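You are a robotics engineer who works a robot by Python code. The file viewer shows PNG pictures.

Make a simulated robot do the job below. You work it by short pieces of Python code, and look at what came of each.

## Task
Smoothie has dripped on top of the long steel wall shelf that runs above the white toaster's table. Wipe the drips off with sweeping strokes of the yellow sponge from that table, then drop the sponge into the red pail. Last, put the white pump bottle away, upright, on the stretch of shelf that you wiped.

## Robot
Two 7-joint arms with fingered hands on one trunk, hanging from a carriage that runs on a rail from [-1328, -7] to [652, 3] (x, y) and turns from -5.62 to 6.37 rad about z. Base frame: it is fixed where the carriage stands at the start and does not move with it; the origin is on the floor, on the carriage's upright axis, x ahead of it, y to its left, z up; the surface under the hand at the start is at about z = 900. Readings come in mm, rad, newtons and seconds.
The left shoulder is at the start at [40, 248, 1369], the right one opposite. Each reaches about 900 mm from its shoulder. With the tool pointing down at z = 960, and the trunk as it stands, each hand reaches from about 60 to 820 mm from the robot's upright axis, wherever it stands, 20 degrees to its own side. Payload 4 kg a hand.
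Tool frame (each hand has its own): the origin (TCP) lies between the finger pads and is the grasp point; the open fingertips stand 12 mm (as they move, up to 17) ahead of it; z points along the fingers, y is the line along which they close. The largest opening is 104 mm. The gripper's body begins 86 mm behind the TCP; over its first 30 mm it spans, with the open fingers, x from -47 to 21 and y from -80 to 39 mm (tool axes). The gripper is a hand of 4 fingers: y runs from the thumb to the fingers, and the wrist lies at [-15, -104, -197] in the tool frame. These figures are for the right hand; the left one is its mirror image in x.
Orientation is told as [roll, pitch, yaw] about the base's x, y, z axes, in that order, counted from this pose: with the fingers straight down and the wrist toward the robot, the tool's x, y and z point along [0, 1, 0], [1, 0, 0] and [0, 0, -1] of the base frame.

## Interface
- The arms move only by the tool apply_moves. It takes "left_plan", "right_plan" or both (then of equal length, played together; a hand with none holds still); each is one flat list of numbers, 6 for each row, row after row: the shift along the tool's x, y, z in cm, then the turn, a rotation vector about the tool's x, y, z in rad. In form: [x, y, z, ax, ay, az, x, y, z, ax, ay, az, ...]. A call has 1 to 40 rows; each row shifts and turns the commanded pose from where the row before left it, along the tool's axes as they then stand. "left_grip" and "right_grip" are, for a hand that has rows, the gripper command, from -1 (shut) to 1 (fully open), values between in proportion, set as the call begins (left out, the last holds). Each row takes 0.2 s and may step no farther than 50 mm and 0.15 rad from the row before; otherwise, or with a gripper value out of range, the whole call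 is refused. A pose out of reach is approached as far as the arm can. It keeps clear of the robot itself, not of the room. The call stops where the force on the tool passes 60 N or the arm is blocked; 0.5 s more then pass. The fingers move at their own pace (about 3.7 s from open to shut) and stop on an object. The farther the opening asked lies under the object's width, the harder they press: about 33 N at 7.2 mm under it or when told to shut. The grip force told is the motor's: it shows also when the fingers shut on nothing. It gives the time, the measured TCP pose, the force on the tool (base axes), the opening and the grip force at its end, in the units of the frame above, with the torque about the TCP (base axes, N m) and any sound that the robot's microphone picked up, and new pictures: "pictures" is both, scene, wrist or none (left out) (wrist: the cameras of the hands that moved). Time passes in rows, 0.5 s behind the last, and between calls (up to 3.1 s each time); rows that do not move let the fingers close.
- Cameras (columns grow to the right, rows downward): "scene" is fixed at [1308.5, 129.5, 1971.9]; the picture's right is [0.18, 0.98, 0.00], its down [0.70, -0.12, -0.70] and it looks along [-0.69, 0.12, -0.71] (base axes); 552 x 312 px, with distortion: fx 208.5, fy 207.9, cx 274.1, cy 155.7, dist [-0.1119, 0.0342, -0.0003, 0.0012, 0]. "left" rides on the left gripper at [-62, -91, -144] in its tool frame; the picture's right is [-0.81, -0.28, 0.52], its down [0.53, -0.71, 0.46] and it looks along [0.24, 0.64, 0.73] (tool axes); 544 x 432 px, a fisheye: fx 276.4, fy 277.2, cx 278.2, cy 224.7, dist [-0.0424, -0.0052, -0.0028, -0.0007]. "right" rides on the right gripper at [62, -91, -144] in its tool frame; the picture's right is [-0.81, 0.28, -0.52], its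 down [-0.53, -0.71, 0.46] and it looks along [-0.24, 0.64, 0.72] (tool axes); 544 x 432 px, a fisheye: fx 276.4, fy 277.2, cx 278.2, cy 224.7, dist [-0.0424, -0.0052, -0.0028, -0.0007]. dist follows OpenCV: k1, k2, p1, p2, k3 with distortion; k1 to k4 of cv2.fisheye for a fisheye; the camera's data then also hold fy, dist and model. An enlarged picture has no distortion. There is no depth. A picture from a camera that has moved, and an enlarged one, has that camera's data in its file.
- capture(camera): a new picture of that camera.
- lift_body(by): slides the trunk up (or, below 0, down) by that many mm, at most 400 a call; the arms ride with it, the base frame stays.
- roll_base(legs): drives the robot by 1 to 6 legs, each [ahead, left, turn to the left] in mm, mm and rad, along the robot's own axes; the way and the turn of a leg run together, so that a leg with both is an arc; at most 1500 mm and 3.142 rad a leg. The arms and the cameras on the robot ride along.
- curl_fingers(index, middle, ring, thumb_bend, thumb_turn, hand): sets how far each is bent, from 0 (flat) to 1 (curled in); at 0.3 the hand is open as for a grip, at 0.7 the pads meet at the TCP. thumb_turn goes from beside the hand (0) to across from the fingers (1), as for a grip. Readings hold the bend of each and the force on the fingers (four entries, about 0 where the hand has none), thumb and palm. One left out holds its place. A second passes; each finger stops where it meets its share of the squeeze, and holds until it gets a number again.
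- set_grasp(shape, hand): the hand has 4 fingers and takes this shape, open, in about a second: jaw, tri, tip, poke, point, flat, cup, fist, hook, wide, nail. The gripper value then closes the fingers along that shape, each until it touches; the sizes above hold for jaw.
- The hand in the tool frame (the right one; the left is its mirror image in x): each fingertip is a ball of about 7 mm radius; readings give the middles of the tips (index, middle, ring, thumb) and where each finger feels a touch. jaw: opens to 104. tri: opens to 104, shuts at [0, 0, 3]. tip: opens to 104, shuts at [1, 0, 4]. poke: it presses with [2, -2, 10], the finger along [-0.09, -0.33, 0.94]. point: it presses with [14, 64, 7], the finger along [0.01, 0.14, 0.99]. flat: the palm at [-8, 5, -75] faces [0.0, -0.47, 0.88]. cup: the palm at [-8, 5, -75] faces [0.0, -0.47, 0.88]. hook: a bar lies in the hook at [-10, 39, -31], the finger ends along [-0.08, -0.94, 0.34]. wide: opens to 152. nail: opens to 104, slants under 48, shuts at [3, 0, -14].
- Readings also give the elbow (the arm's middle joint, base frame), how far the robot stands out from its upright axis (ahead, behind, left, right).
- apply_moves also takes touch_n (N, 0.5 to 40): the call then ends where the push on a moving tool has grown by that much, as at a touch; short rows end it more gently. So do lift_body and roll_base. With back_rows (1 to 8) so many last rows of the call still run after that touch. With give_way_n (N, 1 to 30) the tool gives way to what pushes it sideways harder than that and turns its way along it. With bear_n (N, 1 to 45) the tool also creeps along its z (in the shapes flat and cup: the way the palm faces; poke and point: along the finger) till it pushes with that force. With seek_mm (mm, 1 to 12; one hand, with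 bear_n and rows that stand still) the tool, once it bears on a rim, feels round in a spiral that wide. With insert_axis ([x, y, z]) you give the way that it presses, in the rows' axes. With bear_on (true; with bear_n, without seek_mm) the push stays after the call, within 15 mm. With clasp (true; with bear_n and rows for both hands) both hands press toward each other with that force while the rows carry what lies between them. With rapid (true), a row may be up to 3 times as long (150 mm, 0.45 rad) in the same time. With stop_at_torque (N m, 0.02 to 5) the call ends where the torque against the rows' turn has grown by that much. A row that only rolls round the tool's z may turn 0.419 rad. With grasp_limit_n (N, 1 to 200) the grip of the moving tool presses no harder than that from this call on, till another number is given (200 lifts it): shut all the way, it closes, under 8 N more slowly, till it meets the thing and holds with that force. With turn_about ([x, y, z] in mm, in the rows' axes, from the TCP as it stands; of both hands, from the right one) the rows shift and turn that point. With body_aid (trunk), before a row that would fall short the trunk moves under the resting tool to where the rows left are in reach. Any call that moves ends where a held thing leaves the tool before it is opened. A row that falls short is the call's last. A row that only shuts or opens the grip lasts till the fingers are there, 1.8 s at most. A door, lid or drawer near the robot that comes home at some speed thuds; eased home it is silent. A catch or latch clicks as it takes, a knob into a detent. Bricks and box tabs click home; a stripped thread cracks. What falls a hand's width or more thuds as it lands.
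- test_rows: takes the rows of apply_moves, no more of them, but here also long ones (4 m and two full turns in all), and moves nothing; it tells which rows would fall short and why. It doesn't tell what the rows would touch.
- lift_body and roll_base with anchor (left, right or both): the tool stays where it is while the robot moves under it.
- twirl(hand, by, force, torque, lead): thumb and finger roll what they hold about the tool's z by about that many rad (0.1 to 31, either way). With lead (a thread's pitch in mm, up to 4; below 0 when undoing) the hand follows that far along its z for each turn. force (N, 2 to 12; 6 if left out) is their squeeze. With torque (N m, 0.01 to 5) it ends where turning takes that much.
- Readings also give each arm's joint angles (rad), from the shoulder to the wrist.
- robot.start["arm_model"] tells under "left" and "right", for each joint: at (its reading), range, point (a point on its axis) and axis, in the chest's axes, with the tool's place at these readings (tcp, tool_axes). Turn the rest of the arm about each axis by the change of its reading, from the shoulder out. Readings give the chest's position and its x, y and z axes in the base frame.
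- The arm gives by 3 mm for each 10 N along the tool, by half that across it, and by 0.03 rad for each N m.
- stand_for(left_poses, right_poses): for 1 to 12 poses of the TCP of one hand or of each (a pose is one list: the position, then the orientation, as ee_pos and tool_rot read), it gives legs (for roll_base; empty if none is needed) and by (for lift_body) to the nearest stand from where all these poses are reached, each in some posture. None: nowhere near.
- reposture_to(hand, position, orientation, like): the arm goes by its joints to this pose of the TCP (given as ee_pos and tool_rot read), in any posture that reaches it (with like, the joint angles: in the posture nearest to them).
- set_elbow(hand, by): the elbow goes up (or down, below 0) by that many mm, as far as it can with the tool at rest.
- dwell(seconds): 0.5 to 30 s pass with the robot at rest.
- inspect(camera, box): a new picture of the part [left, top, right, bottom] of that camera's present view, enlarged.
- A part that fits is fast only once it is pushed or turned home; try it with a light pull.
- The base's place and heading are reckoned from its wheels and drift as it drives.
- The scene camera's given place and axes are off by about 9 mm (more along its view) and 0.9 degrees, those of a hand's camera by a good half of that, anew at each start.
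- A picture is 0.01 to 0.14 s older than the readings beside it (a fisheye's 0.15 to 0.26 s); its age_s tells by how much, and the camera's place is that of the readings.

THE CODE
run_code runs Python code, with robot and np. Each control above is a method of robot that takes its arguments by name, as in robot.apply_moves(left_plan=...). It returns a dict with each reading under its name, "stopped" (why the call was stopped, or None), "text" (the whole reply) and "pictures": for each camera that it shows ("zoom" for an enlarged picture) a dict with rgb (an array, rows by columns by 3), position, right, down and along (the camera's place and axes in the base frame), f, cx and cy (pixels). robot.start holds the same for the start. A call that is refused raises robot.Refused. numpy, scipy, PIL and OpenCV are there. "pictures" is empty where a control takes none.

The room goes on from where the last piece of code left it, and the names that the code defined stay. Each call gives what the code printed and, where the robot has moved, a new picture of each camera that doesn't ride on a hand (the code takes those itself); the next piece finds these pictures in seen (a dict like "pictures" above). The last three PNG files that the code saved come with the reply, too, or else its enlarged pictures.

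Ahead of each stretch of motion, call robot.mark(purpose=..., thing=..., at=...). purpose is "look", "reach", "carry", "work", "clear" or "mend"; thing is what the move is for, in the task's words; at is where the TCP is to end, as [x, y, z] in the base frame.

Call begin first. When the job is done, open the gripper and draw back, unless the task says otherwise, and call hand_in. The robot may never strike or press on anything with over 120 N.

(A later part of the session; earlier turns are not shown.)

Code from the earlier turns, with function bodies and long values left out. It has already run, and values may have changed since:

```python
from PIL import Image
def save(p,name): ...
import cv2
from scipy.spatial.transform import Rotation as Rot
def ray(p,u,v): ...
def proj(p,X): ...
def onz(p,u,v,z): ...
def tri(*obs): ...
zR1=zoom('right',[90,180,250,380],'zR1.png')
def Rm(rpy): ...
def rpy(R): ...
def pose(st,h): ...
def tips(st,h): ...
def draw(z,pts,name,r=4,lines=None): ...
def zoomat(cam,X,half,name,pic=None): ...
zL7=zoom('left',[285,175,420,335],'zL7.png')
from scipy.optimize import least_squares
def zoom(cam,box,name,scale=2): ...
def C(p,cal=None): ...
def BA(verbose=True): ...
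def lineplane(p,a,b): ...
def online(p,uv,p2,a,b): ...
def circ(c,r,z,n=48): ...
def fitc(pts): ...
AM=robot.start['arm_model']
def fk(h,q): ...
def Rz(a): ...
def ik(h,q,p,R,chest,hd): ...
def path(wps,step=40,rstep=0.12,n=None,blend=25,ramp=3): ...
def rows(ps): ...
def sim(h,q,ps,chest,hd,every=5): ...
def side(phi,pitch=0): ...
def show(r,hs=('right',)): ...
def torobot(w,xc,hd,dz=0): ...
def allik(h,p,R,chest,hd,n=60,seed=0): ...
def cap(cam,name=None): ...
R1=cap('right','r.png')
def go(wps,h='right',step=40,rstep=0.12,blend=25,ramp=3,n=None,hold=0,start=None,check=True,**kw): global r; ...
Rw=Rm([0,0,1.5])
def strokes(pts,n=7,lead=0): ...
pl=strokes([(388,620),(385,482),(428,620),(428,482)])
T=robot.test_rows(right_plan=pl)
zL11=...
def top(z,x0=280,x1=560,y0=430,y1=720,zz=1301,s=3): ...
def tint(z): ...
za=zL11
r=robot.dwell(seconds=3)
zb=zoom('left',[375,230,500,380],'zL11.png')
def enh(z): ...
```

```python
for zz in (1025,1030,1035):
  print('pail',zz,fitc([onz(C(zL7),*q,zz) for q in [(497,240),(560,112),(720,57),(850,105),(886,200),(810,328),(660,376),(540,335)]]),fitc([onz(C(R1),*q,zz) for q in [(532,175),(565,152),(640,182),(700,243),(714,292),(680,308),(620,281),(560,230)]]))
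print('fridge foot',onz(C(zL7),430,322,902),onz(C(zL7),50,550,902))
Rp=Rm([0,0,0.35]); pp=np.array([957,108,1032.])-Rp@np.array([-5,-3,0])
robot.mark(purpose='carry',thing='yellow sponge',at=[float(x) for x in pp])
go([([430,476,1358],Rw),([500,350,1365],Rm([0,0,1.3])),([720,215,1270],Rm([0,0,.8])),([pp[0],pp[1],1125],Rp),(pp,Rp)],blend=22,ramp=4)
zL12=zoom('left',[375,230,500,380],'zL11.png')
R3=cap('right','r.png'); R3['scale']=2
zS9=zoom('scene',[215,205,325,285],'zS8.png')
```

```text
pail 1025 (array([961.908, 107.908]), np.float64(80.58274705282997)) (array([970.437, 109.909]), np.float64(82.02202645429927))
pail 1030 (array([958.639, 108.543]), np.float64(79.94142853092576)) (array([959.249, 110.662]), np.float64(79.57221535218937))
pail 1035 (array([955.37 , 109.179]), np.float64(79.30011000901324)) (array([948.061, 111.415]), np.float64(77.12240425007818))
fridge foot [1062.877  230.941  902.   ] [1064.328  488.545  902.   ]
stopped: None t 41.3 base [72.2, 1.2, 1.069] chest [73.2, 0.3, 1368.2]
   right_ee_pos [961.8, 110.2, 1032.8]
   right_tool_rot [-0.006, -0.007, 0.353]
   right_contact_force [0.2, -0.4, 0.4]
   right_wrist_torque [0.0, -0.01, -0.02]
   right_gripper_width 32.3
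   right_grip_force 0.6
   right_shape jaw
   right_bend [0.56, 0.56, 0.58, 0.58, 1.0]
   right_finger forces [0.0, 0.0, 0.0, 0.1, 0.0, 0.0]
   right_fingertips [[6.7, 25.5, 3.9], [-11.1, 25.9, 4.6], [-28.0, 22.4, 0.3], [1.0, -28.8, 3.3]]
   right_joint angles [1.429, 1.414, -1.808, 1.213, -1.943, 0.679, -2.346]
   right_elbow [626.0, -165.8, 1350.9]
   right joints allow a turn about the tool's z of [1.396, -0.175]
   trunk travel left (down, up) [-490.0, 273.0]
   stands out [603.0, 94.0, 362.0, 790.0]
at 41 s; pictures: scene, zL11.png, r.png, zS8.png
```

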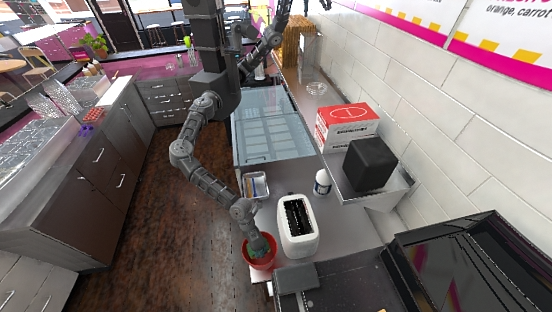

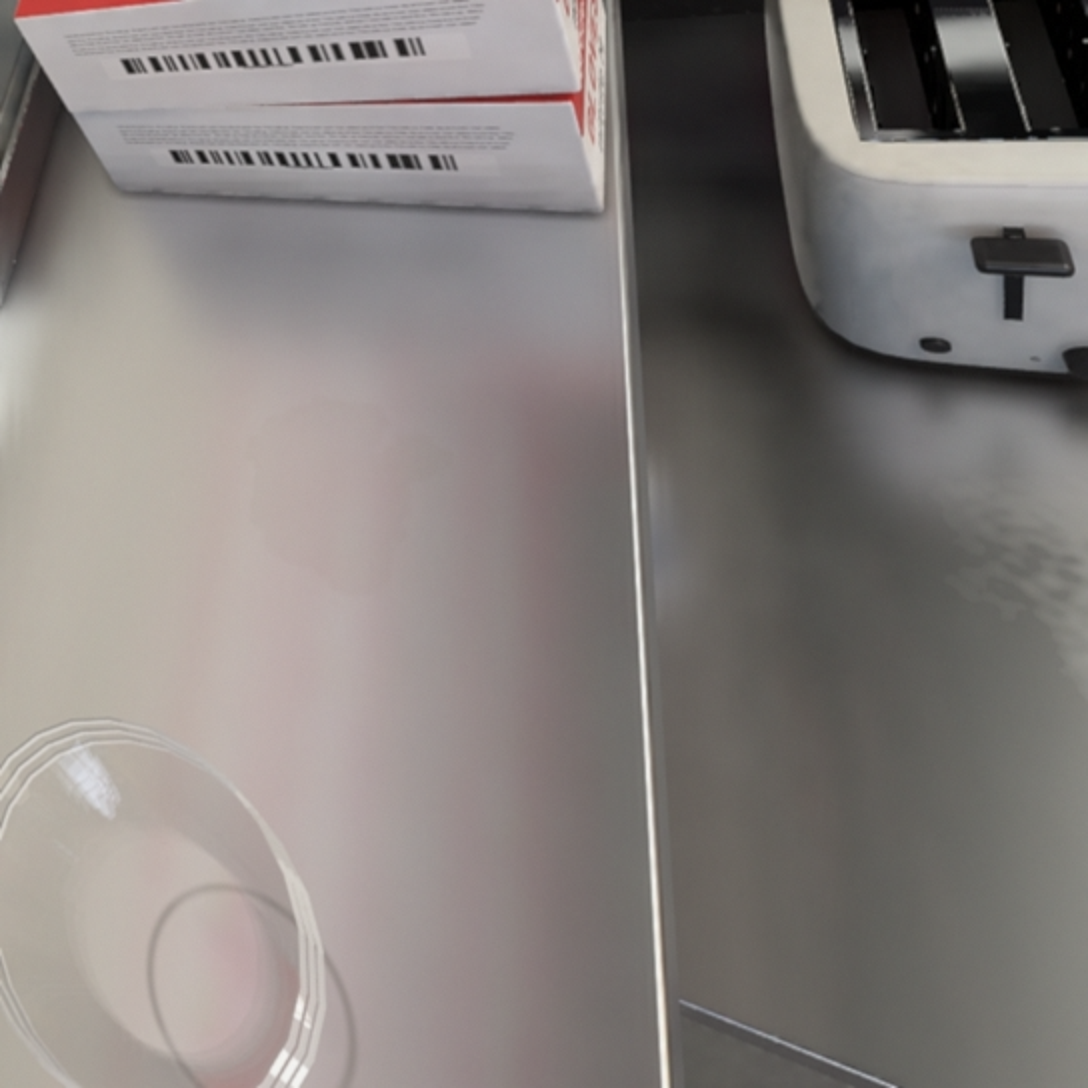

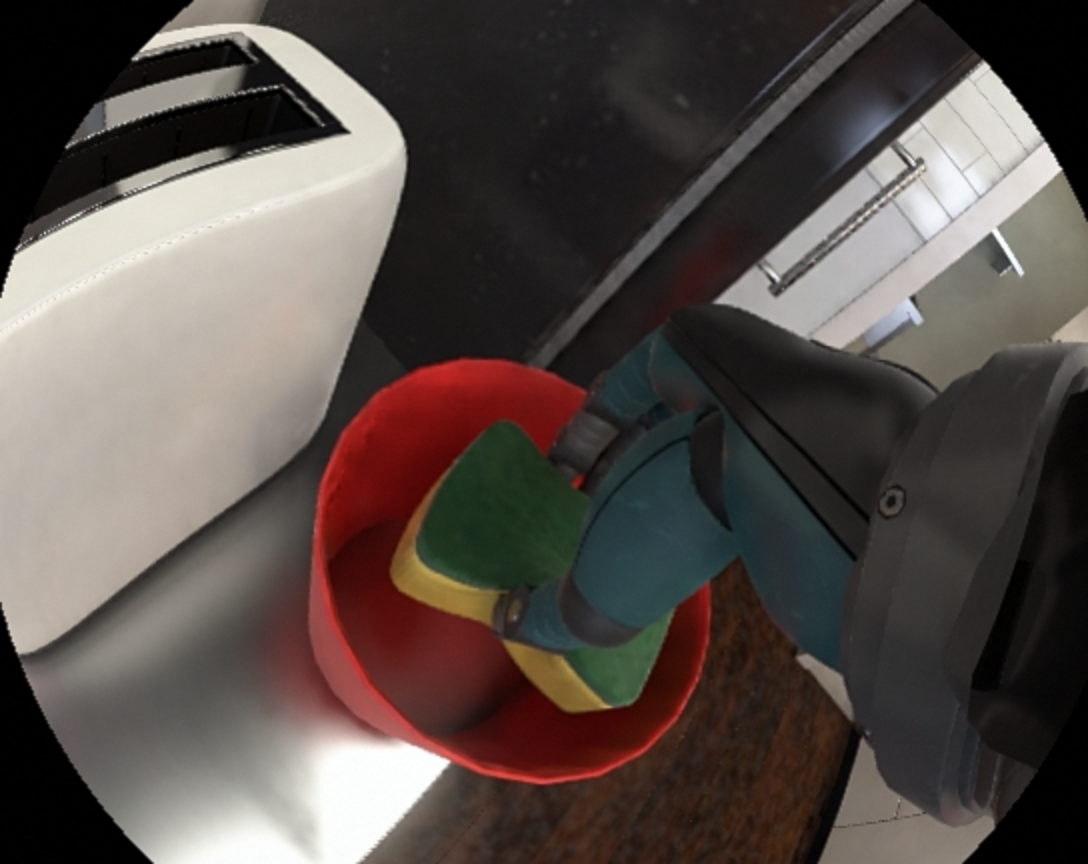

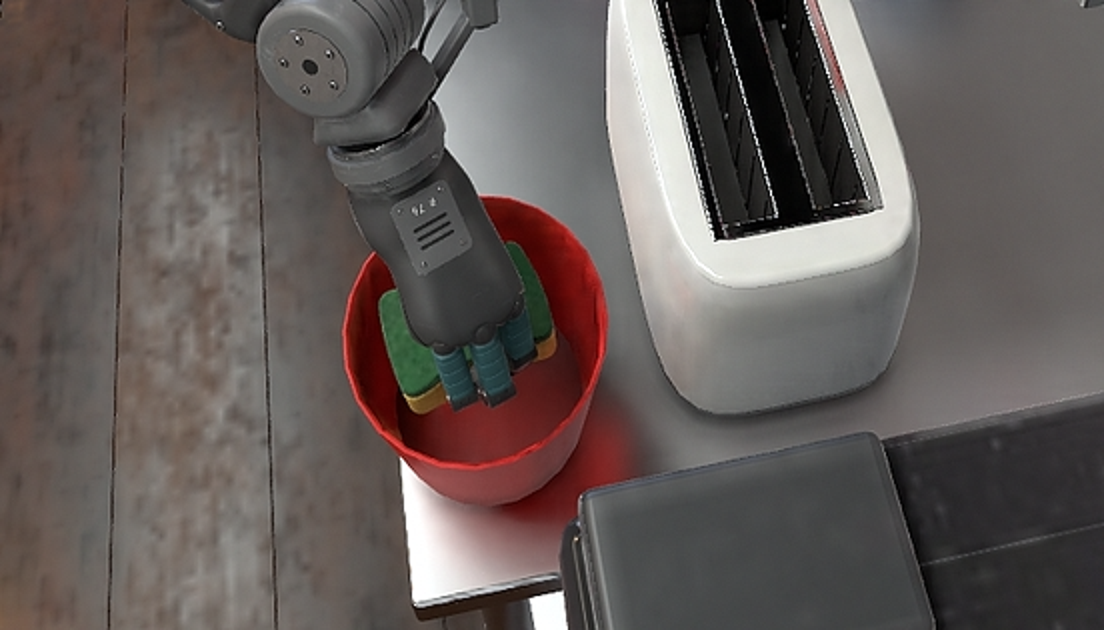

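```python
robot.mark(purpose='clear',thing='yellow sponge',at=[float(x) for x in pp])
r=robot.apply_moves(right_plan=[0.]*6,right_grip=0.5); show(r)
R4=cap('right','r.png'); R4['scale']=2
zS9=zoom('scene',[215,205,325,285],'zS8.png')
CH=np.array(r['chest position']); HD=r['robot x, y, heading'][2]
print('toaster lever',tri((C(zL7),515,915),(C(R1),153,147),(C(zR1),462,260)))
print('toaster foot',[onz(C(zL7),*q,902).round() for q in [(470,1000),(600,960),(732,840)]],[onz(C(zL12),*q,902).round() for q in [(815,315),(860,352),(1000,370)]])
for ph,pi_,dz in ((1.57,0,0),(1.75,0,0),(1.4,0,0)):
    print('grasp',ph,pi_,dz); allik('right',[642,530,1010],side(ph,pi_),CH+[0,0,dz],HD,n=40)
for ph,pi_,dz in ((1.57,0,270),(1.4,0,270),(1.8,0,270)):
    print('place',ph,pi_,dz); allik('right',[415,555,1410],side(ph,pi_),CH+[0,0,dz],HD,n=40)
```

```text
stopped: None t 42.4 base [72.2, 1.2, 1.069] chest [73.2, 0.3, 1368.2]
   right_ee_pos [961.7, 110.4, 1033.1]
   right_tool_rot [-0.006, -0.007, 0.353]
   right_contact_force [0.8, -0.6, -0.2]
   right_mean force [-0.01, -0.15, -0.07]
   right_wrist_torque [0.02, 0.02, 0.0]
   right_gripper_width 79.2
   right_grip_force 0.0
   right_shape jaw
   right_bend [0.4, 0.4, 0.4, 0.39, 0.99]
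   right_finger forces [0.0, 0.1, 0.1, 0.0, 0.0, 0.0]
   right_fingertips [[5.7, 46.6, 4.1], [-10.6, 45.6, 3.7], [-27.1, 47.4, 0.1], [-0.6, -47.3, 3.1]]
   right_joint angles [1.429, 1.414, -1.808, 1.213, -1.943, 0.681, -2.346]
   right_elbow [626.0, -165.8, 1350.9]
   right joints allow a turn about the tool's z of [1.396, -0.175]
   trunk travel left (down, up) [-490.0, 273.0]
   stands out [603.0, 94.0, 362.0, 796.0]
   heard thud
toaster lever (array([ 721. ,  303.7, 1061. ]), [1.7, 0.3, 1.8])
toaster foot [array([742., 368., 902.]), array([734., 308., 902.]), array([755., 234., 902.])] [array([772., 383., 902.]), array([745., 364., 902.]), array([741., 307., 902.])]
grasp 1.57 0 0
    [ 1.39  0.35 -2.57  1.13 -0.28 -1.19 -1.99] elbow [ 538.  135. 1287.] wrist [537. 333. 995.]
    [ 0.63  0.53 -1.06  1.13 -1.13 -0.75 -2.59] elbow [ 522.   11. 1139.] wrist [537. 333. 995.]
    [ 0.39  0.3  -0.49  1.13 -1.51 -0.47 -2.71] elbow [ 453.    3. 1088.] wrist [537. 333. 995.]
    [ 0.32  0.06 -0.1   1.13 -2.02 -0.24 -2.58] elbow [ 388.   22. 1070.] wrist [537. 333. 995.]
    [ 0.32 -0.1   0.14  1.13 -2.86 -0.14 -1.98] elbow [ 349.   44. 1071.] wrist [537. 333. 995.]
    [ 0.34 -0.16  0.25  1.13  2.86 -0.14 -1.53] elbow [ 334.   55. 1075.] wrist [537. 333. 995.]
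    [ 1.37 -0.38  2.51  1.13  0.63 -1.07 -1.25] elbow [ 362.  226. 1282.] wrist [537. 333. 995.]
    [ 0.35  0.21 -0.33  1.13  1.47  0.38  0.43] elbow [ 427.    8. 1078.] wrist [537. 333. 995.]
    [ 0.32 -0.04  0.06  1.13  0.66  0.17  0.86] elbow [ 362.   36. 1070.] wrist [537. 333. 995.]
    [ 0.33 -0.13  0.19  1.13  0.04  0.14  1.35] elbow [ 343.   49. 1072.] wrist [537. 333. 995.]
grasp 1.75 0 0
    [ 1.36  0.44 -2.51  1.1  -0.58 -1.07 -1.89] elbow [ 556.  112. 1282.] wrist [574. 317. 995.]
    [ 0.49  0.47 -0.72  1.1  -1.61 -0.41 -2.37] elbow [ 501.   -6. 1116.] wrist [574. 317. 995.]
    [ 0.34  0.16 -0.14  1.1  -2.86 -0.15 -1.65] elbow [ 418.   11. 1076.] wrist [574. 317. 995.]
    [ 0.33  0.09 -0.03  1.1   2.86 -0.15 -1.2 ] elbow [ 401.   20. 1073.] wrist [574. 317. 995.]
    [ 0.37 -0.14  0.34  1.1   1.82 -0.31 -0.52] elbow [ 349.   58. 1078.] wrist [574. 317. 995.]
    [ 1.38 -0.27  2.57  1.1   0.32 -1.16 -1.16] elbow [ 397.  219. 1284.] wrist [575. 317. 995.]
    [ 0.51  0.49 -0.78  1.1   1.58  0.44  0.77] elbow [ 507.   -6. 1121.] wrist [574. 317. 995.]
    [ 0.39  0.33 -0.42  1.1   1.17  0.26  0.87] elbow [ 462.   -3. 1091.] wrist [574. 317. 995.]
    [ 0.33  0.11 -0.05  1.1  -0.16  0.14  1.84] elbow [ 405.   18. 1073.] wrist [574. 317. 995.]
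    [ 0.36 -0.1   0.27  1.1  -1.22  0.27  2.58] elbow [ 357.   51. 1075.] wrist [574. 317. 995.]
    [ 1.38 -0.27  2.57  1.1  -2.82  1.16  1.98] elbow [ 397.  219. 1284.] wrist [575. 317. 995.]
grasp 1.4 0 0
    [ 1.15  0.47 -2.02  1.11 -0.44 -1.22 -2.35] elbow [ 546.   95. 1232.] wrist [506. 353. 995.]
    [ 0.7   0.48 -1.18  1.11 -0.94 -0.98 -2.67] elbow [ 516.   34. 1145.] wrist [506. 353. 995.]
    [ 0.53  0.38 -0.83  1.11 -1.17 -0.83 -2.78] elbow [ 480.   21. 1111.] wrist [505. 353. 995.]
    [ 0.36  0.12 -0.31  1.11 -1.59 -0.56 -2.86] elbow [ 405.   25. 1076.] wrist [506. 353. 995.]
    [ 0.37 -0.3   0.36  1.11 -2.86 -0.23 -2.24] elbow [ 303.   79. 1086.] wrist [506. 353. 995.]
    [ 0.8   0.5  -1.37  1.11  2.31  1.05  0.53] elbow [ 530.   44. 1164.] wrist [505. 353. 995.]
    [ 0.33 -0.13  0.08  1.11  1.01  0.33  0.43] elbow [ 340.   52. 1073.] wrist [506. 353. 995.]
    [ 0.35 -0.23  0.24  1.11  0.63  0.26  0.66] elbow [ 317.   67. 1080.] wrist [505. 353. 995.]
    [ 0.37 -0.3   0.37  1.11  0.24  0.23  0.93] elbow [ 301.   81. 1087.] wrist [506. 353. 995.]
    [ 0.42 -0.4   0.54  1.11 -0.32  0.23  1.34] elbow [ 284.   99. 1100.] wrist [505. 353. 995.]
place 1.57 0 270
    [ 1.79 -0.01 -2.57  1.65  0.25 -1.55 -2.15] elbow [ 447.  208. 1684.] wrist [ 310.  358. 1395.]
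    [ 1.53  0.26 -2.21  1.65 -0.1  -1.58 -2.5 ] elbow [ 517.  166. 1608.] wrist [ 310.  358. 1395.]
    [ 0.94  0.43 -1.49  1.65 -0.61 -1.39 -3.  ] elbow [ 524.   85. 1460.] wrist [ 310.  358. 1395.]
    [ 0.06 -0.4  -0.24  1.65 -1.39 -0.4   2.54] elbow [ 216.   22. 1345.] wrist [ 311.  358. 1395.]
    [ 0.99  0.43 -1.55  1.65  2.57  1.41  0.17] elbow [ 528.   90. 1470.] wrist [ 310.  358. 1395.]
    [ 0.06 -0.4  -0.24  1.65  1.75  0.4  -0.6 ] elbow [ 216.   22. 1345.] wrist [ 311.  358. 1395.]
place 1.4 0 270
    [ 1.78 -0.12 -2.57  1.56  0.48 -1.62 -2.16] elbow [ 414.  222. 1681.] wrist [ 278.  378. 1395.]
    [ 0.97  0.32 -1.52  1.56 -0.57 -1.59 -3.  ] elbow [ 500.  112. 1460.] wrist [ 279.  378. 1395.]
    [ 0.1  -0.4  -0.32  1.56 -1.63 -0.65  2.78] elbow [ 220.   34. 1348.] wrist [ 279.  378. 1395.]
    [ 1.78 -0.12 -2.57  1.56 -2.66  1.62  0.99] elbow [ 414.  222. 1681.] wrist [ 278.  378. 1395.]
    [ 1.25  0.29 -1.86  1.56  2.86  1.69  0.37] elbow [ 510.  149. 1530.] wrist [ 279.  378. 1395.]
    [ 0.75  0.28 -1.25  1.56  2.36  1.46 -0.02] elbow [ 472.   84. 1411.] wrist [ 279.  378. 1395.]
    [ 0.1  -0.4  -0.32  1.56  1.51  0.65 -0.36] elbow [ 220.   34. 1348.] wrist [ 279.  378. 1395.]
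place 1.8 0 270
    [ 1.47  0.45 -2.12  1.71 -0.37 -1.31 -2.55] elbow [ 557.  123. 1591.] wrist [ 358.  339. 1395.]
    [ 0.88  0.55 -1.4   1.71 -0.68 -1.06 -3.  ] elbow [ 546.   46. 1455.] wrist [ 358.  339. 1395.]
    [ 0.53  0.42 -0.96  1.71 -0.81 -0.85  3.  ] elbow [ 488.   11. 1382.] wrist [ 358.  339. 1395.]
    [ 0.16 -0.02 -0.42  1.71 -0.84 -0.45  2.41] elbow [ 331.   -5. 1323.] wrist [ 358.  339. 1395.]
    [ 0.08 -0.27 -0.22  1.71 -0.59 -0.28  1.9 ] elbow [ 255.    8. 1330.] wrist [ 358.  339. 1395.]
    [ 0.06 -0.38 -0.14  1.71 -0.34 -0.24  1.54] elbow [ 225.   17. 1340.] wrist [ 358.  339. 1395.]
    [ 1.59  0.36 -2.29  1.71  2.86  1.36  0.72] elbow [ 542.  145. 1625.] wrist [ 358.  339. 1395.]
    [ 1.03  0.56 -1.58  1.71  2.53  1.14  0.25] elbow [ 559.   64. 1487.] wrist [ 358.  339. 1395.]
    [ 0.65  0.49 -1.13  1.71  2.38  0.94 -0.03] elbow [ 515.   23. 1408.] wrist [ 358.  339. 1395.]
    [ 0.14 -0.06 -0.39  1.71  2.32  0.42 -0.79] elbow [ 320.   -4. 1322.] wrist [ 358.  339. 1395.]
    [ 0.05 -0.4  -0.12  1.71  2.86  0.23 -1.69] elbow [ 219.   19. 1343.] wrist [ 358.  339. 1395.]
at 42 s; pictures: scene, r.png, zS8.png
```

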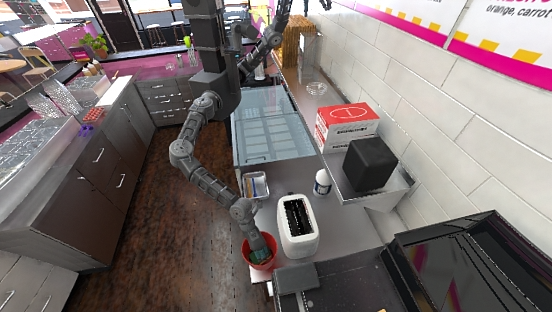

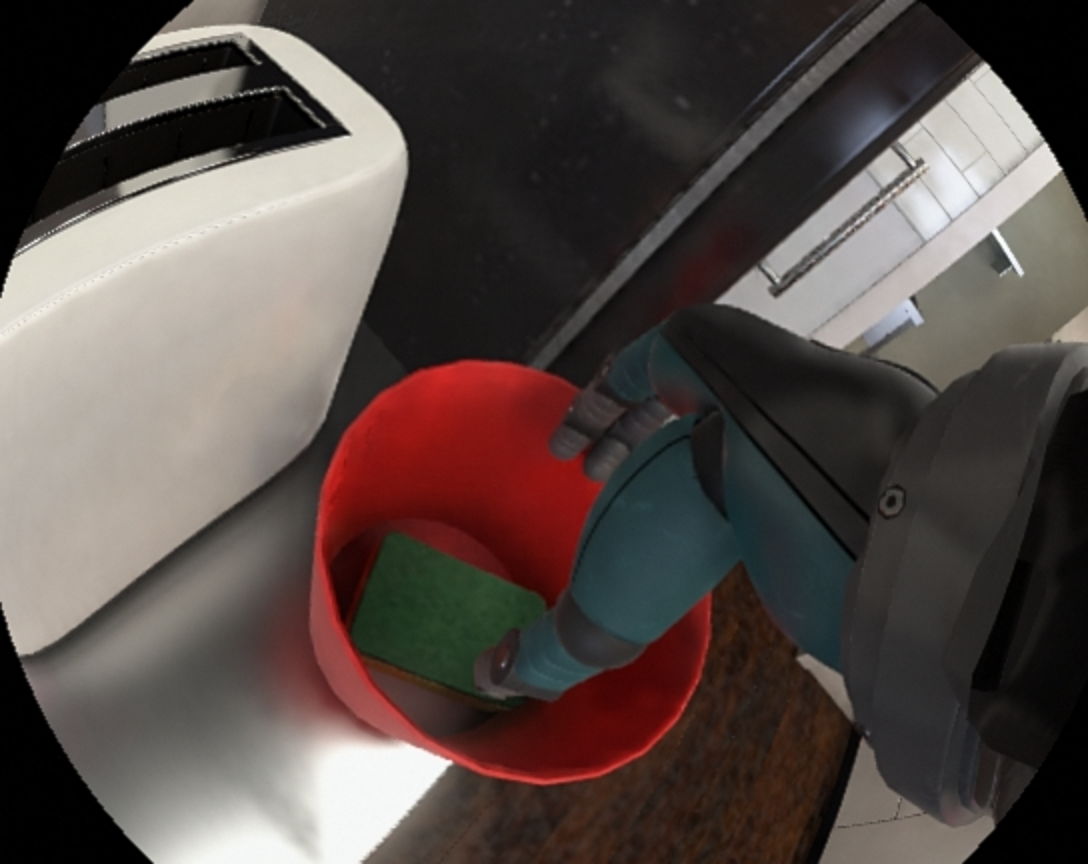

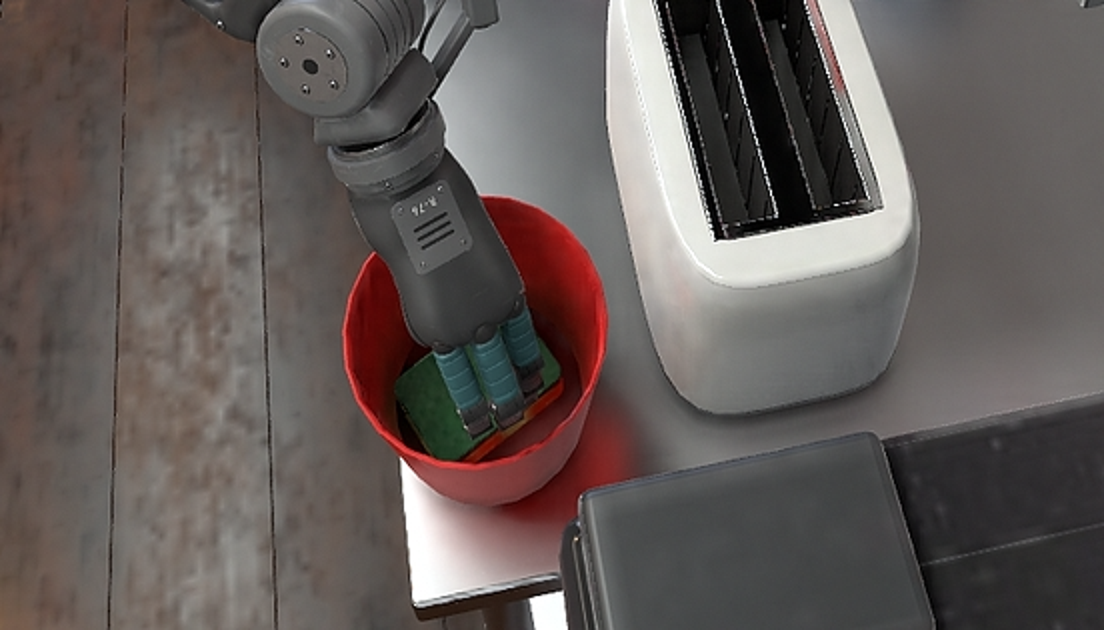

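```python
BOX={'toaster':([733,215,900],[1010,392,1095]),'lever':([705,280,1045],[740,330,1070]),'pail':([875,27,900],[1040,192,1032]),'fridge':([1060,60,0],[1700,760,1500]),
'shelf':([-900,438,1262],[950,745,1302]),'gloves':([568,445,1300],[703,680,1472]),'black':([760,470,1300],[930,680,1470]),'table':([330,45,800],[1060,720,902]),'pan':([435,55,900],[636,208,943]),
'bottle':([590,468,900],[694,572,1200]),'cups':([146,520,1300],[268,642,1374]),'wall':([-2000,725,0],[2000,800,3000])}
def sdf(X,b):
    lo,hi=map(np.array,b); q=np.maximum(lo-X,X-hi); return np.linalg.norm(np.maximum(q,0),axis=-1)+np.minimum(q.max(-1),0)
HP=np.array([[6,60,3,10],[-28,60,0,10],[0,-60,2,10],[10,62,-30,14],[-35,62,-30,14],[10,45,-70,16],[-33,45,-70,16],[0,-58,-40,14],[-13,-20,-100,45],[-15,-70,-150,45],[62,-95,-150,24],[-15,-104,-197,62]],float)
def spheres(q,ch=None):
    t,Rt,pts,_=fk('right',q); B=Rz(HD); ch=CH if ch is None else ch
    X=np.vstack([HP[:,:3]@Rt.T+t,pts[3],(pts[3]+pts[5])/2])@B.T+ch
    return X,np.r_[HP[:,3],80,55],B@t+ch,B@Rt
q0=np.array(r['right_joint angles'])
PHI=1.5; Rg=side(PHI); ppre=np.array([590,405,1015.])
q1,e,pts=ik('right',[1.1,0.7,-1.9,1.6,-0.8,-1.2,-2.4],ppre,Rg,CH,HD); print(q1,e,pts[3],pts[5])
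from scipy.special import comb
def bez(Cp,u):
    n=len(Cp)-1; return np.array([comb(n,k)*u**k*(1-u)**(n-k) for k in range(n+1)]).T@Cp
U=np.linspace(0,1,22)
def cost(x):
    Q=bez(np.vstack([q0,x.reshape(-1,7),q1]),U); res=[(np.diff(Q,axis=0)*8).ravel(),(np.diff(Q,2,axis=0)*30).ravel()]; T=[]
    for i,q in enumerate(Q):
        X,rad,t,R=spheres(q); T.append(t)
        for k,b in BOX.items():
            if k=='pail':
                rr=np.hypot(X[:,0]-958,X[:,1]-109); d=np.hypot(rr-80,np.maximum(X[:,2]-1030,0))-rad; m=min(12+i*12,45)
            else: d=sdf(X,b)-rad; m=min(25+i*10,55,30+(21-i)*6)
            res.append(np.maximum(m-d,0)/4)
    T=np.array(T); res+=[(np.diff(T,axis=0)/25).ravel(),(np.diff(T,2,axis=0)/8).ravel()]
    return np.concatenate(res)
x0=np.array([q0+(q1-q0)*u+np.array([.5,0,0,.3,0,0,0])*np.sin(np.pi*u) for u in (.2,.4,.6,.8)]).ravel()
s=least_squares(cost,x0,max_nfev=14)
Cp=np.vstack([q0,s.x.reshape(-1,7),q1])
for q in bez(Cp,U):
    X,rad,t,R=spheres(q); d={k:(sdf(X,b)-rad).min() for k,b in BOX.items()}; k=min(d,key=d.get)
    print(t.round(),q.round(2),k,round(d[k]))
```

```text
[ 1.008  0.837 -1.916  1.664 -0.724 -1.37  -2.453] 0.0007469879292865562 [ 598.91   -18.299 1232.013] [ 471.838  215.477 1000.231]
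[ 960.  110. 1032.] [ 1.43  1.41 -1.81  1.21 -1.94  0.68 -2.35] pail -12
[ 944.  130. 1088.] [ 1.51  1.51 -1.76  1.35 -1.88  0.68 -2.42] fridge 31
[ 924.  148. 1133.] [ 1.55  1.59 -1.71  1.45 -1.79  0.65 -2.5 ] toaster 45
[ 903.  165. 1169.] [ 1.56  1.65 -1.66  1.54 -1.68  0.59 -2.59] fridge 71
[ 881.  182. 1197.] [ 1.56  1.69 -1.63  1.6  -1.56  0.52 -2.68] fridge 94
[ 858.  201. 1217.] [ 1.55  1.72 -1.62  1.66 -1.44  0.43 -2.77] toaster 102
[ 835.  220. 1231.] [ 1.53  1.73 -1.62  1.72 -1.32  0.33 -2.85] toaster 105
[ 811.  239. 1237.] [ 1.51  1.73 -1.63  1.78 -1.21  0.22 -2.93] toaster 105
[ 786.  259. 1237.] [ 1.49  1.72 -1.66  1.83 -1.11  0.11 -2.99] toaster 103
[ 761.  278. 1232.] [ 1.48  1.7  -1.69  1.88 -1.03 -0.01 -3.04] toaster 98
[ 735.  296. 1223.] [ 1.46  1.67 -1.73  1.93 -0.96 -0.13 -3.07] toaster 97
[ 708.  313. 1212.] [ 1.44  1.63 -1.77  1.98 -0.9  -0.25 -3.09] shelf 86
[ 682.  328. 1199.] [ 1.42  1.58 -1.81  2.02 -0.86 -0.38 -3.09] shelf 77
[ 658.  342. 1186.] [ 1.4   1.52 -1.84  2.05 -0.82 -0.5  -3.08] shelf 73
[ 636.  355. 1173.] [ 1.36  1.45 -1.87  2.07 -0.8  -0.62 -3.04] toaster 72
[ 618.  367. 1159.] [ 1.32  1.38 -1.88  2.07 -0.78 -0.75 -2.99] toaster 61
[ 604.  378. 1144.] [ 1.28  1.3  -1.88  2.05 -0.77 -0.87 -2.93] toaster 55
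[ 595.  388. 1127.] [ 1.22  1.21 -1.88  2.01 -0.76 -0.98 -2.85] lever 53
[ 590.  397. 1106.] [ 1.16  1.12 -1.87  1.96 -0.75 -1.1  -2.76] lever 46
[ 588.  403. 1081.] [ 1.1   1.02 -1.87  1.88 -0.74 -1.2  -2.66] bottle 48
[ 589.  406. 1050.] [ 1.05  0.93 -1.88  1.78 -0.73 -1.29 -2.56] pan 33
[ 590.  405. 1015.] [ 1.01  0.84 -1.92  1.66 -0.72 -1.37 -2.45] pan -4
at 42 s; pictures: none, as the robot has not moved
```

```python
ppre=np.array([602,412,1055.])
q1,e,pts=ik('right',[1.15,0.8,-2.0,1.6,-0.7,-1.3,-2.4],ppre,Rg,CH,HD); print(q1,e,pts[3],pts[5])
rg=np.array(AM['right']['range'])
def cost2(x):
    Q=bez(np.vstack([q0,x.reshape(-1,7),q1]),U)
    return np.r_[cost(x),(np.maximum(rg[:,0]+0.3-Q,0)*60).ravel(),(np.maximum(Q-rg[:,1]+0.3,0)*60).ravel()]
s=least_squares(cost2,s.x,max_nfev=14)
Cp=np.vstack([q0,s.x.reshape(-1,7),q1])
for q in bez(Cp,U):
    X,rad,t,R=spheres(q); d={k:(sdf(X,b)-rad).min() for k,b in BOX.items()}; k=min(d,key=d.get)
    print(t.round(),q.round(2),k,round(d[k]))
W=[spheres(q)[2:] for q in bez(Cp,np.linspace(0,1,60))]
W=[(p,Rot.from_matrix(R).as_matrix()) for p,R in W]
ps=path([pose(r,'right')]+W[1:],step=36,rstep=0.12,blend=0,ramp=3); print(len(ps))
print(robot.test_rows(right_plan=rows(ps))['text'])
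ext=[(np.array([643,535,1030.]),Rg),(np.array([643,535,1060.]),Rg),(np.array([570,360,1110.]),side(1.7)),(np.array([520,360,1450.]),side(1.75)),(np.array([415,560,1450.]),side(1.7))]
for k in (1,3,5): print(k,robot.test_rows(right_plan=rows(ps+ext[:k]))['text'])
```

```text
[ 1.157  0.881 -1.999  1.748 -0.645 -1.362 -2.472] 3.7797211595809055e-05 [ 611.998  -17.403 1264.771] [ 483.884  222.583 1040.015]
[ 960.  110. 1032.] [ 1.43  1.41 -1.81  1.21 -1.94  0.68 -2.35] pail -12
[ 942.  115. 1064.] [ 1.46  1.53 -1.77  1.33 -1.84  0.63 -2.36] pail 18
[ 923.  121. 1091.] [ 1.48  1.62 -1.75  1.44 -1.75  0.56 -2.38] pail 44
[ 903.  128. 1113.] [ 1.49  1.7  -1.74  1.53 -1.67  0.49 -2.4 ] toaster 53
[ 882.  139. 1131.] [ 1.49  1.76 -1.74  1.62 -1.59  0.41 -2.43] toaster 55
[ 860.  152. 1145.] [ 1.48  1.79 -1.74  1.69 -1.51  0.32 -2.46] toaster 60
[ 837.  169. 1157.] [ 1.47  1.82 -1.75  1.76 -1.45  0.22 -2.5 ] toaster 59
[ 813.  188. 1165.] [ 1.46  1.82 -1.76  1.82 -1.39  0.12 -2.53] toaster 58
[ 788.  210. 1171.] [ 1.44  1.81 -1.78  1.87 -1.33  0.01 -2.57] toaster 55
[ 763.  232. 1176.] [ 1.42  1.78 -1.79  1.92 -1.28 -0.09 -2.6 ] toaster 55
[ 736.  255. 1178.] [ 1.4   1.74 -1.81  1.96 -1.23 -0.2  -2.64] toaster 68
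[ 710.  277. 1179.] [ 1.38  1.69 -1.83  1.99 -1.19 -0.31 -2.66] toaster 72
[ 685.  299. 1179.] [ 1.36  1.63 -1.84  2.02 -1.14 -0.42 -2.68] toaster 65
[ 661.  318. 1176.] [ 1.34  1.56 -1.86  2.04 -1.1  -0.54 -2.7 ] toaster 66
[ 639.  336. 1172.] [ 1.32  1.49 -1.88  2.05 -1.05 -0.65 -2.7 ] toaster 61
[ 621.  352. 1165.] [ 1.29  1.41 -1.89  2.04 -1.   -0.76 -2.69] toaster 57
[ 607.  367. 1155.] [ 1.27  1.33 -1.91  2.03 -0.95 -0.86 -2.67] toaster 55
[ 597.  380. 1141.] [ 1.25  1.24 -1.93  2.   -0.9  -0.97 -2.65] lever 54
[ 592.  391. 1124.] [ 1.23  1.15 -1.95  1.96 -0.84 -1.07 -2.61] lever 46
[ 591.  400. 1103.] [ 1.21  1.06 -1.96  1.91 -0.78 -1.17 -2.57] lever 44
[ 595.  407. 1080.] [ 1.18  0.97 -1.98  1.84 -0.72 -1.27 -2.52] bottle 47
[ 602.  412. 1055.] [ 1.16  0.88 -2.    1.75 -0.64 -1.36 -2.47] pan 36
22
every row is in reach
right fingertips at the last pose, as now bent (base frame): [[647.0, 415.0, 1063.0], [647.0, 415.0, 1046.0], [648.0, 411.0, 1030.0], [554.0, 420.0, 1057.0]]
1 every row is in reach
right fingertips at the last pose, as now bent (base frame): [[688.0, 538.0, 1038.0], [688.0, 538.0, 1021.0], [689.0, 534.0, 1005.0], [595.0, 543.0, 1032.0]]
3 every row is in reach
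right fingertips at the last pose, as now bent (base frame): [[614.0, 372.0, 1118.0], [614.0, 372.0, 1101.0], [616.0, 368.0, 1085.0], [522.0, 359.0, 1112.0]]
5 every row is in reach
right fingertips at the last pose, as now bent (base frame): [[461.0, 572.0, 1458.0], [461.0, 572.0, 1441.0], [462.0, 568.0, 1425.0], [369.0, 559.0, 1453.0]]
at 42 s; pictures: scene
```

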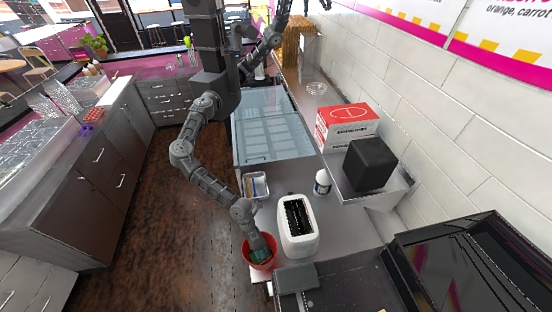

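```python
robot.mark(purpose='reach',thing='white pump bottle',at=[643,535,1030])
r=robot.apply_moves(right_plan=rows(ps),right_grip=1.0); show(r)
if not r['stopped'] and np.linalg.norm(np.array(r['right_ee_pos'])-ppre)<10:
    r=robot.set_grasp(shape='wide',hand='right'); show(r)
R5=cap('right','r.png'); R5['scale']=2
zS10=zoom('scene',[255,150,365,225],'zS8.png')
```

```text
stopped: None t 47.6 base [72.2, 1.2, 1.069] chest [72.7, 1.1, 1366.6]
   right_ee_pos [601.8, 413.9, 1055.7]
   right_tool_rot [1.572, 0.001, -0.071]
   right_contact_force [0.4, 0.8, 0.0]
   right_wrist_torque [-0.01, 0.0, -0.03]
   right_gripper_width 96.4
   right_grip_force 0.1
   right_shape jaw
   right_bend [0.31, 0.3, 0.3, 0.35, 0.97]
   right_finger forces [0.0, 0.0, 0.1, 0.0, 0.0, 0.0]
   right_fingertips [[6.4, 57.1, 3.5], [-11.2, 58.6, 3.7], [-27.7, 59.7, -0.3], [0.2, -59.4, 1.0]]
   right_joint angles [0.862, 0.927, -1.616, 1.754, -0.764, -1.25, -2.615]
   right_elbow [600.6, -53.0, 1224.7]
   right joints allow a turn about the tool's z of [1.745, -1.047]
   trunk travel left (down, up) [-490.0, 273.0]
   stands out [654.0, 94.0, 360.0, 560.0]
stopped: None t 48.9 base [72.2, 1.2, 1.069] chest [72.7, 1.2, 1366.6]
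   right_ee_pos [601.6, 413.8, 1055.3]
   right_tool_rot [1.57, 0.001, -0.071]
   right_contact_force [0.0, -0.5, 0.3]
   right_wrist_torque [0.02, 0.01, -0.01]
   right_gripper_width 149.6
   right_grip_force 0.0
   right_shape wide
   right_bend [0.15, 0.17, 0.14, 0.0, 1.0]
   right_finger forces [0.1, 0.0, 0.1, 0.1, 0.0, 0.1]
   right_fingertips [[6.1, 82.1, -13.6], [-11.5, 82.6, -12.6], [-27.4, 82.3, -15.6], [-0.1, -82.2, -13.3]]
   right_joint angles [0.86, 0.927, -1.616, 1.754, -0.764, -1.251, -2.616]
   right_elbow [600.6, -53.0, 1224.7]
   trunk travel left (down, up) [-490.0, 273.0]
   stands out [648.0, 94.0, 360.0, 560.0]
at 49 s; pictures: scene, r.png, zS8.png
```

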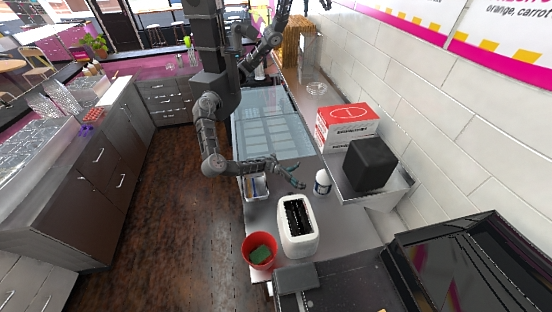

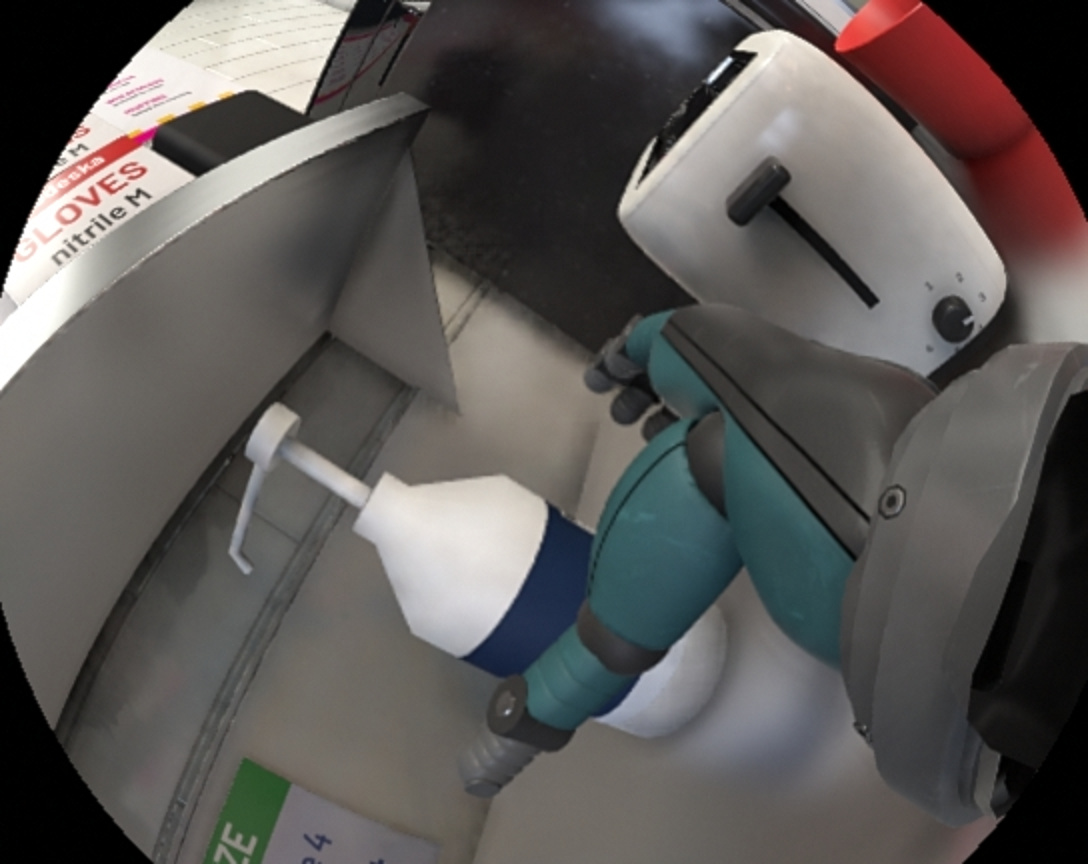

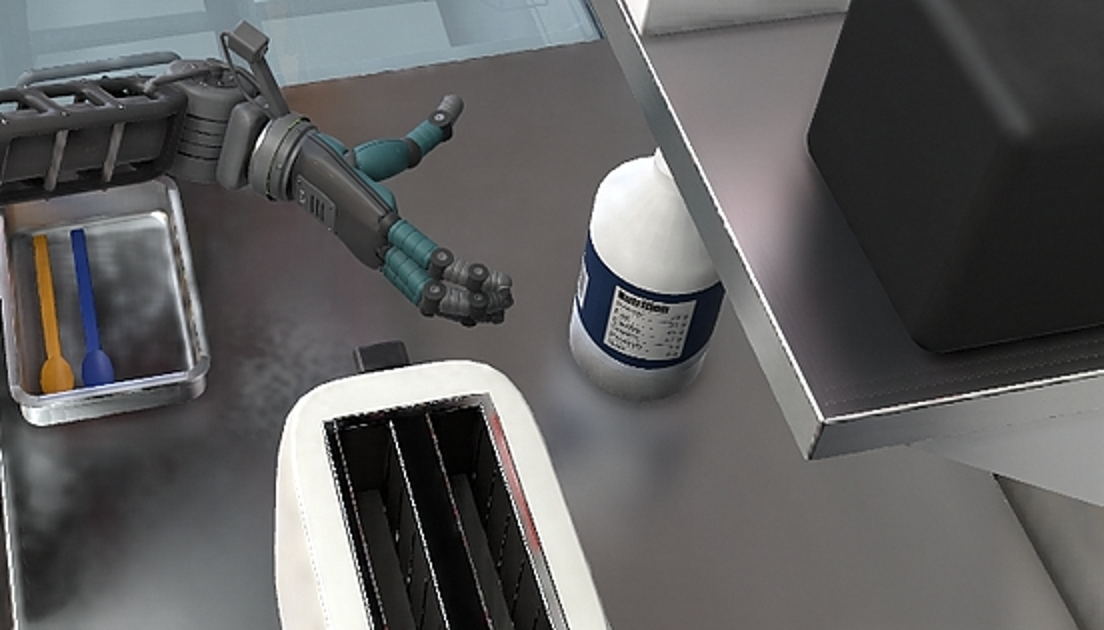

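```python
zR7=zoom('right',[110,180,370,400],'zR7.png')
bc=(642.4,521.5)
Ls=[circ(bc,50,z) for z in (902,1030,1065)]+[circ(bc,17,1119),np.array([[*bc,900],[*bc,1200]])]
draw(C(zR7),tips(r,'right'),'a.png',lines=Ls); draw(C(zS10),tips(r,'right'),'b.png',lines=Ls)
def near_axis(p,u,v):
    o,d=ray(C(p),u,v); t=((np.array(bc)-o[:2])@d[:2])/(d[:2]@d[:2]); X=o+t*d; return X.round(1),round(float(np.hypot(*(X[:2]-bc))),1)
for nm,uv in [('head top',(260,428)),('stem',(325,472)),('spout',(233,552)),('tip',(248,572)),('shoulderL',(411,632)),('shoulderR',(502,475)),('labelL',(462,658)),('labelR',(548,503))]: print(nm,near_axis(R5,*uv))
```

```text
head top (array([ 642.2,  521.6, 1184.8]), 0.2)
stem (array([ 642.3,  521.6, 1141.3]), 0.1)
spout (array([ 582.9,  541.4, 1161.8]), 62.8)
tip (array([ 578.6,  541.8, 1149.7]), 67.0)
shoulderL (array([ 596.3,  539.3, 1060.9]), 49.4)
shoulderR (array([ 679.5,  489.9, 1060.1]), 48.7)
labelL (array([ 596.6,  539.3, 1029.9]), 49.1)
labelR (array([ 679.7,  489.6, 1030.3]), 49.1)
at 49 s; pictures: zR7.png, a.png, b.png
```

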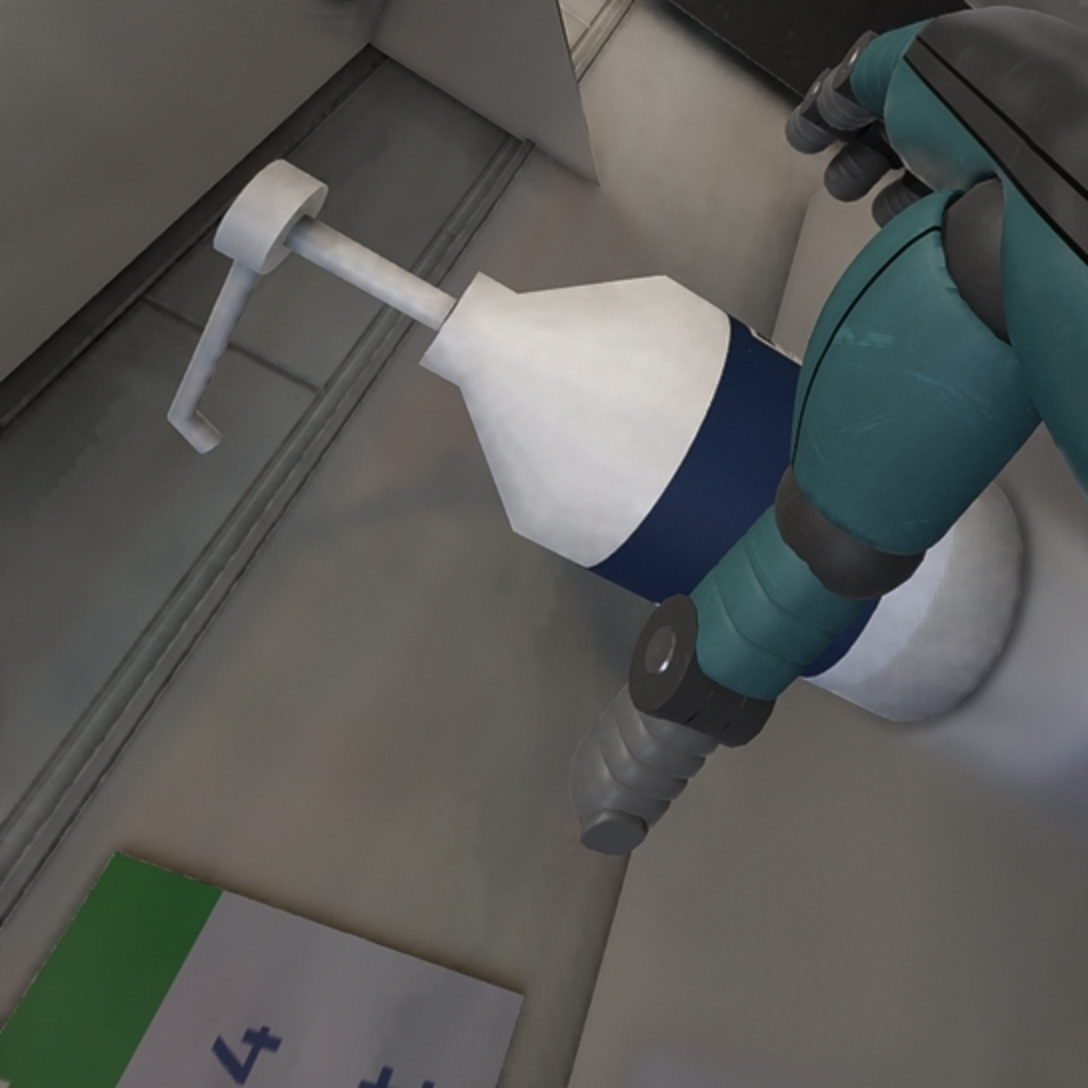

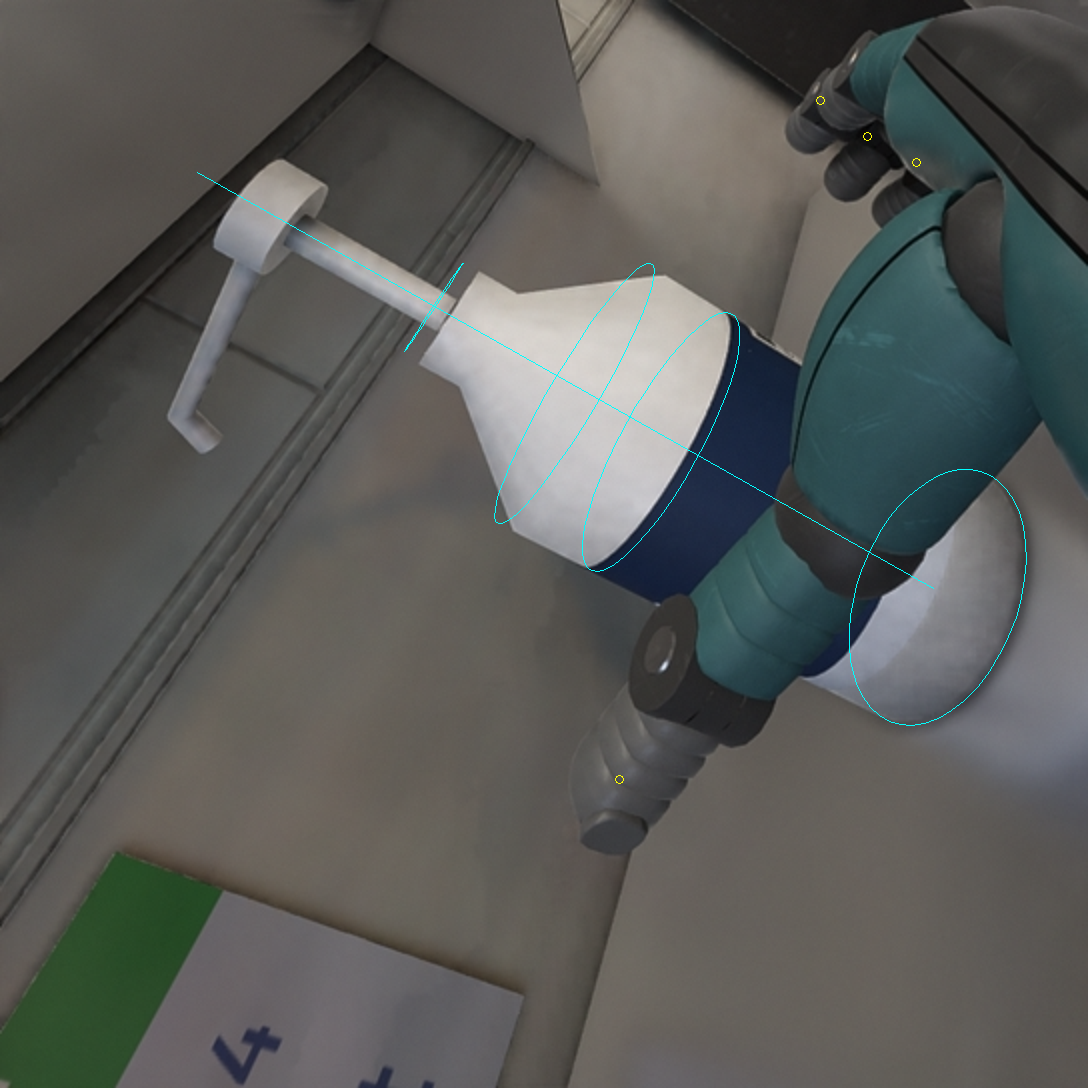

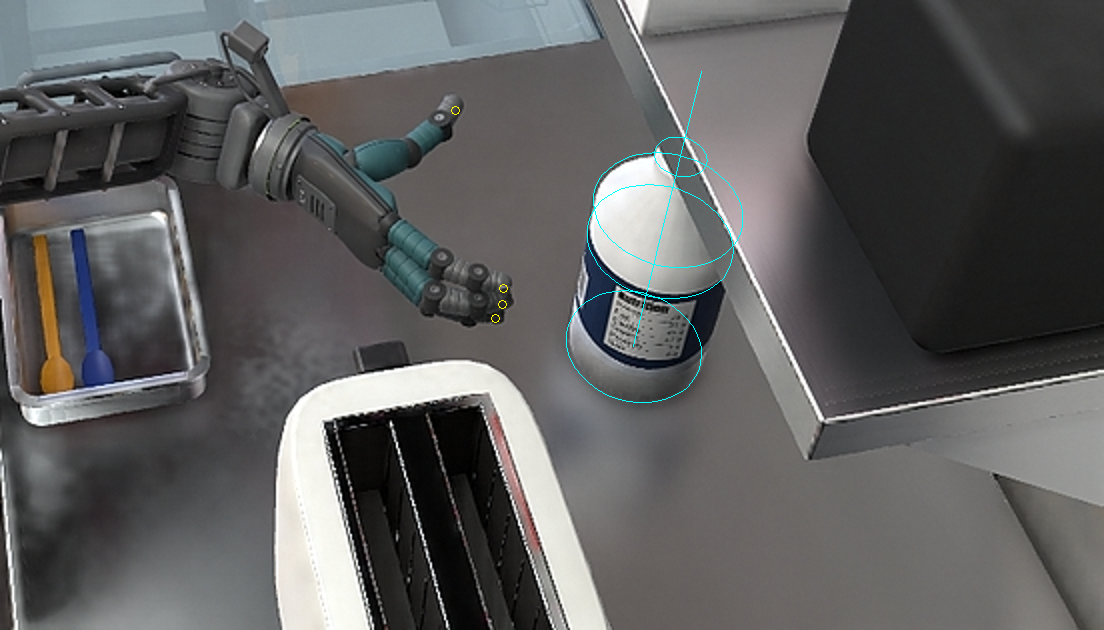

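```python
p,R=pose(r,'right')
zS11=zoom('scene',[276,158,316,186],'a.png')
Ls=[circ((p+R@[0,0,dz])[:2],49,p[2]) for dz in (-10,-20)]
draw(C(zS11),np.vstack([tips(r,'right'),p,p+R@[-8,5,-75]]),'a.png',lines=Ls)
for uv in [(420,163),(405,170),(385,180),(365,180),(392,195),(400,220),(440,250)]: print((R.T@(onz(C(zS10),*uv,p[2])-p)).round())
```

```text
[ -0. -36. -48.]
[ -0. -31. -59.]
[ -0. -23. -75.]
[ -0. -25. -88.]
[ -0.  -9. -72.]
[ -0.  13. -70.]
[  0.  42. -48.]
at 49 s; pictures: a.png
```

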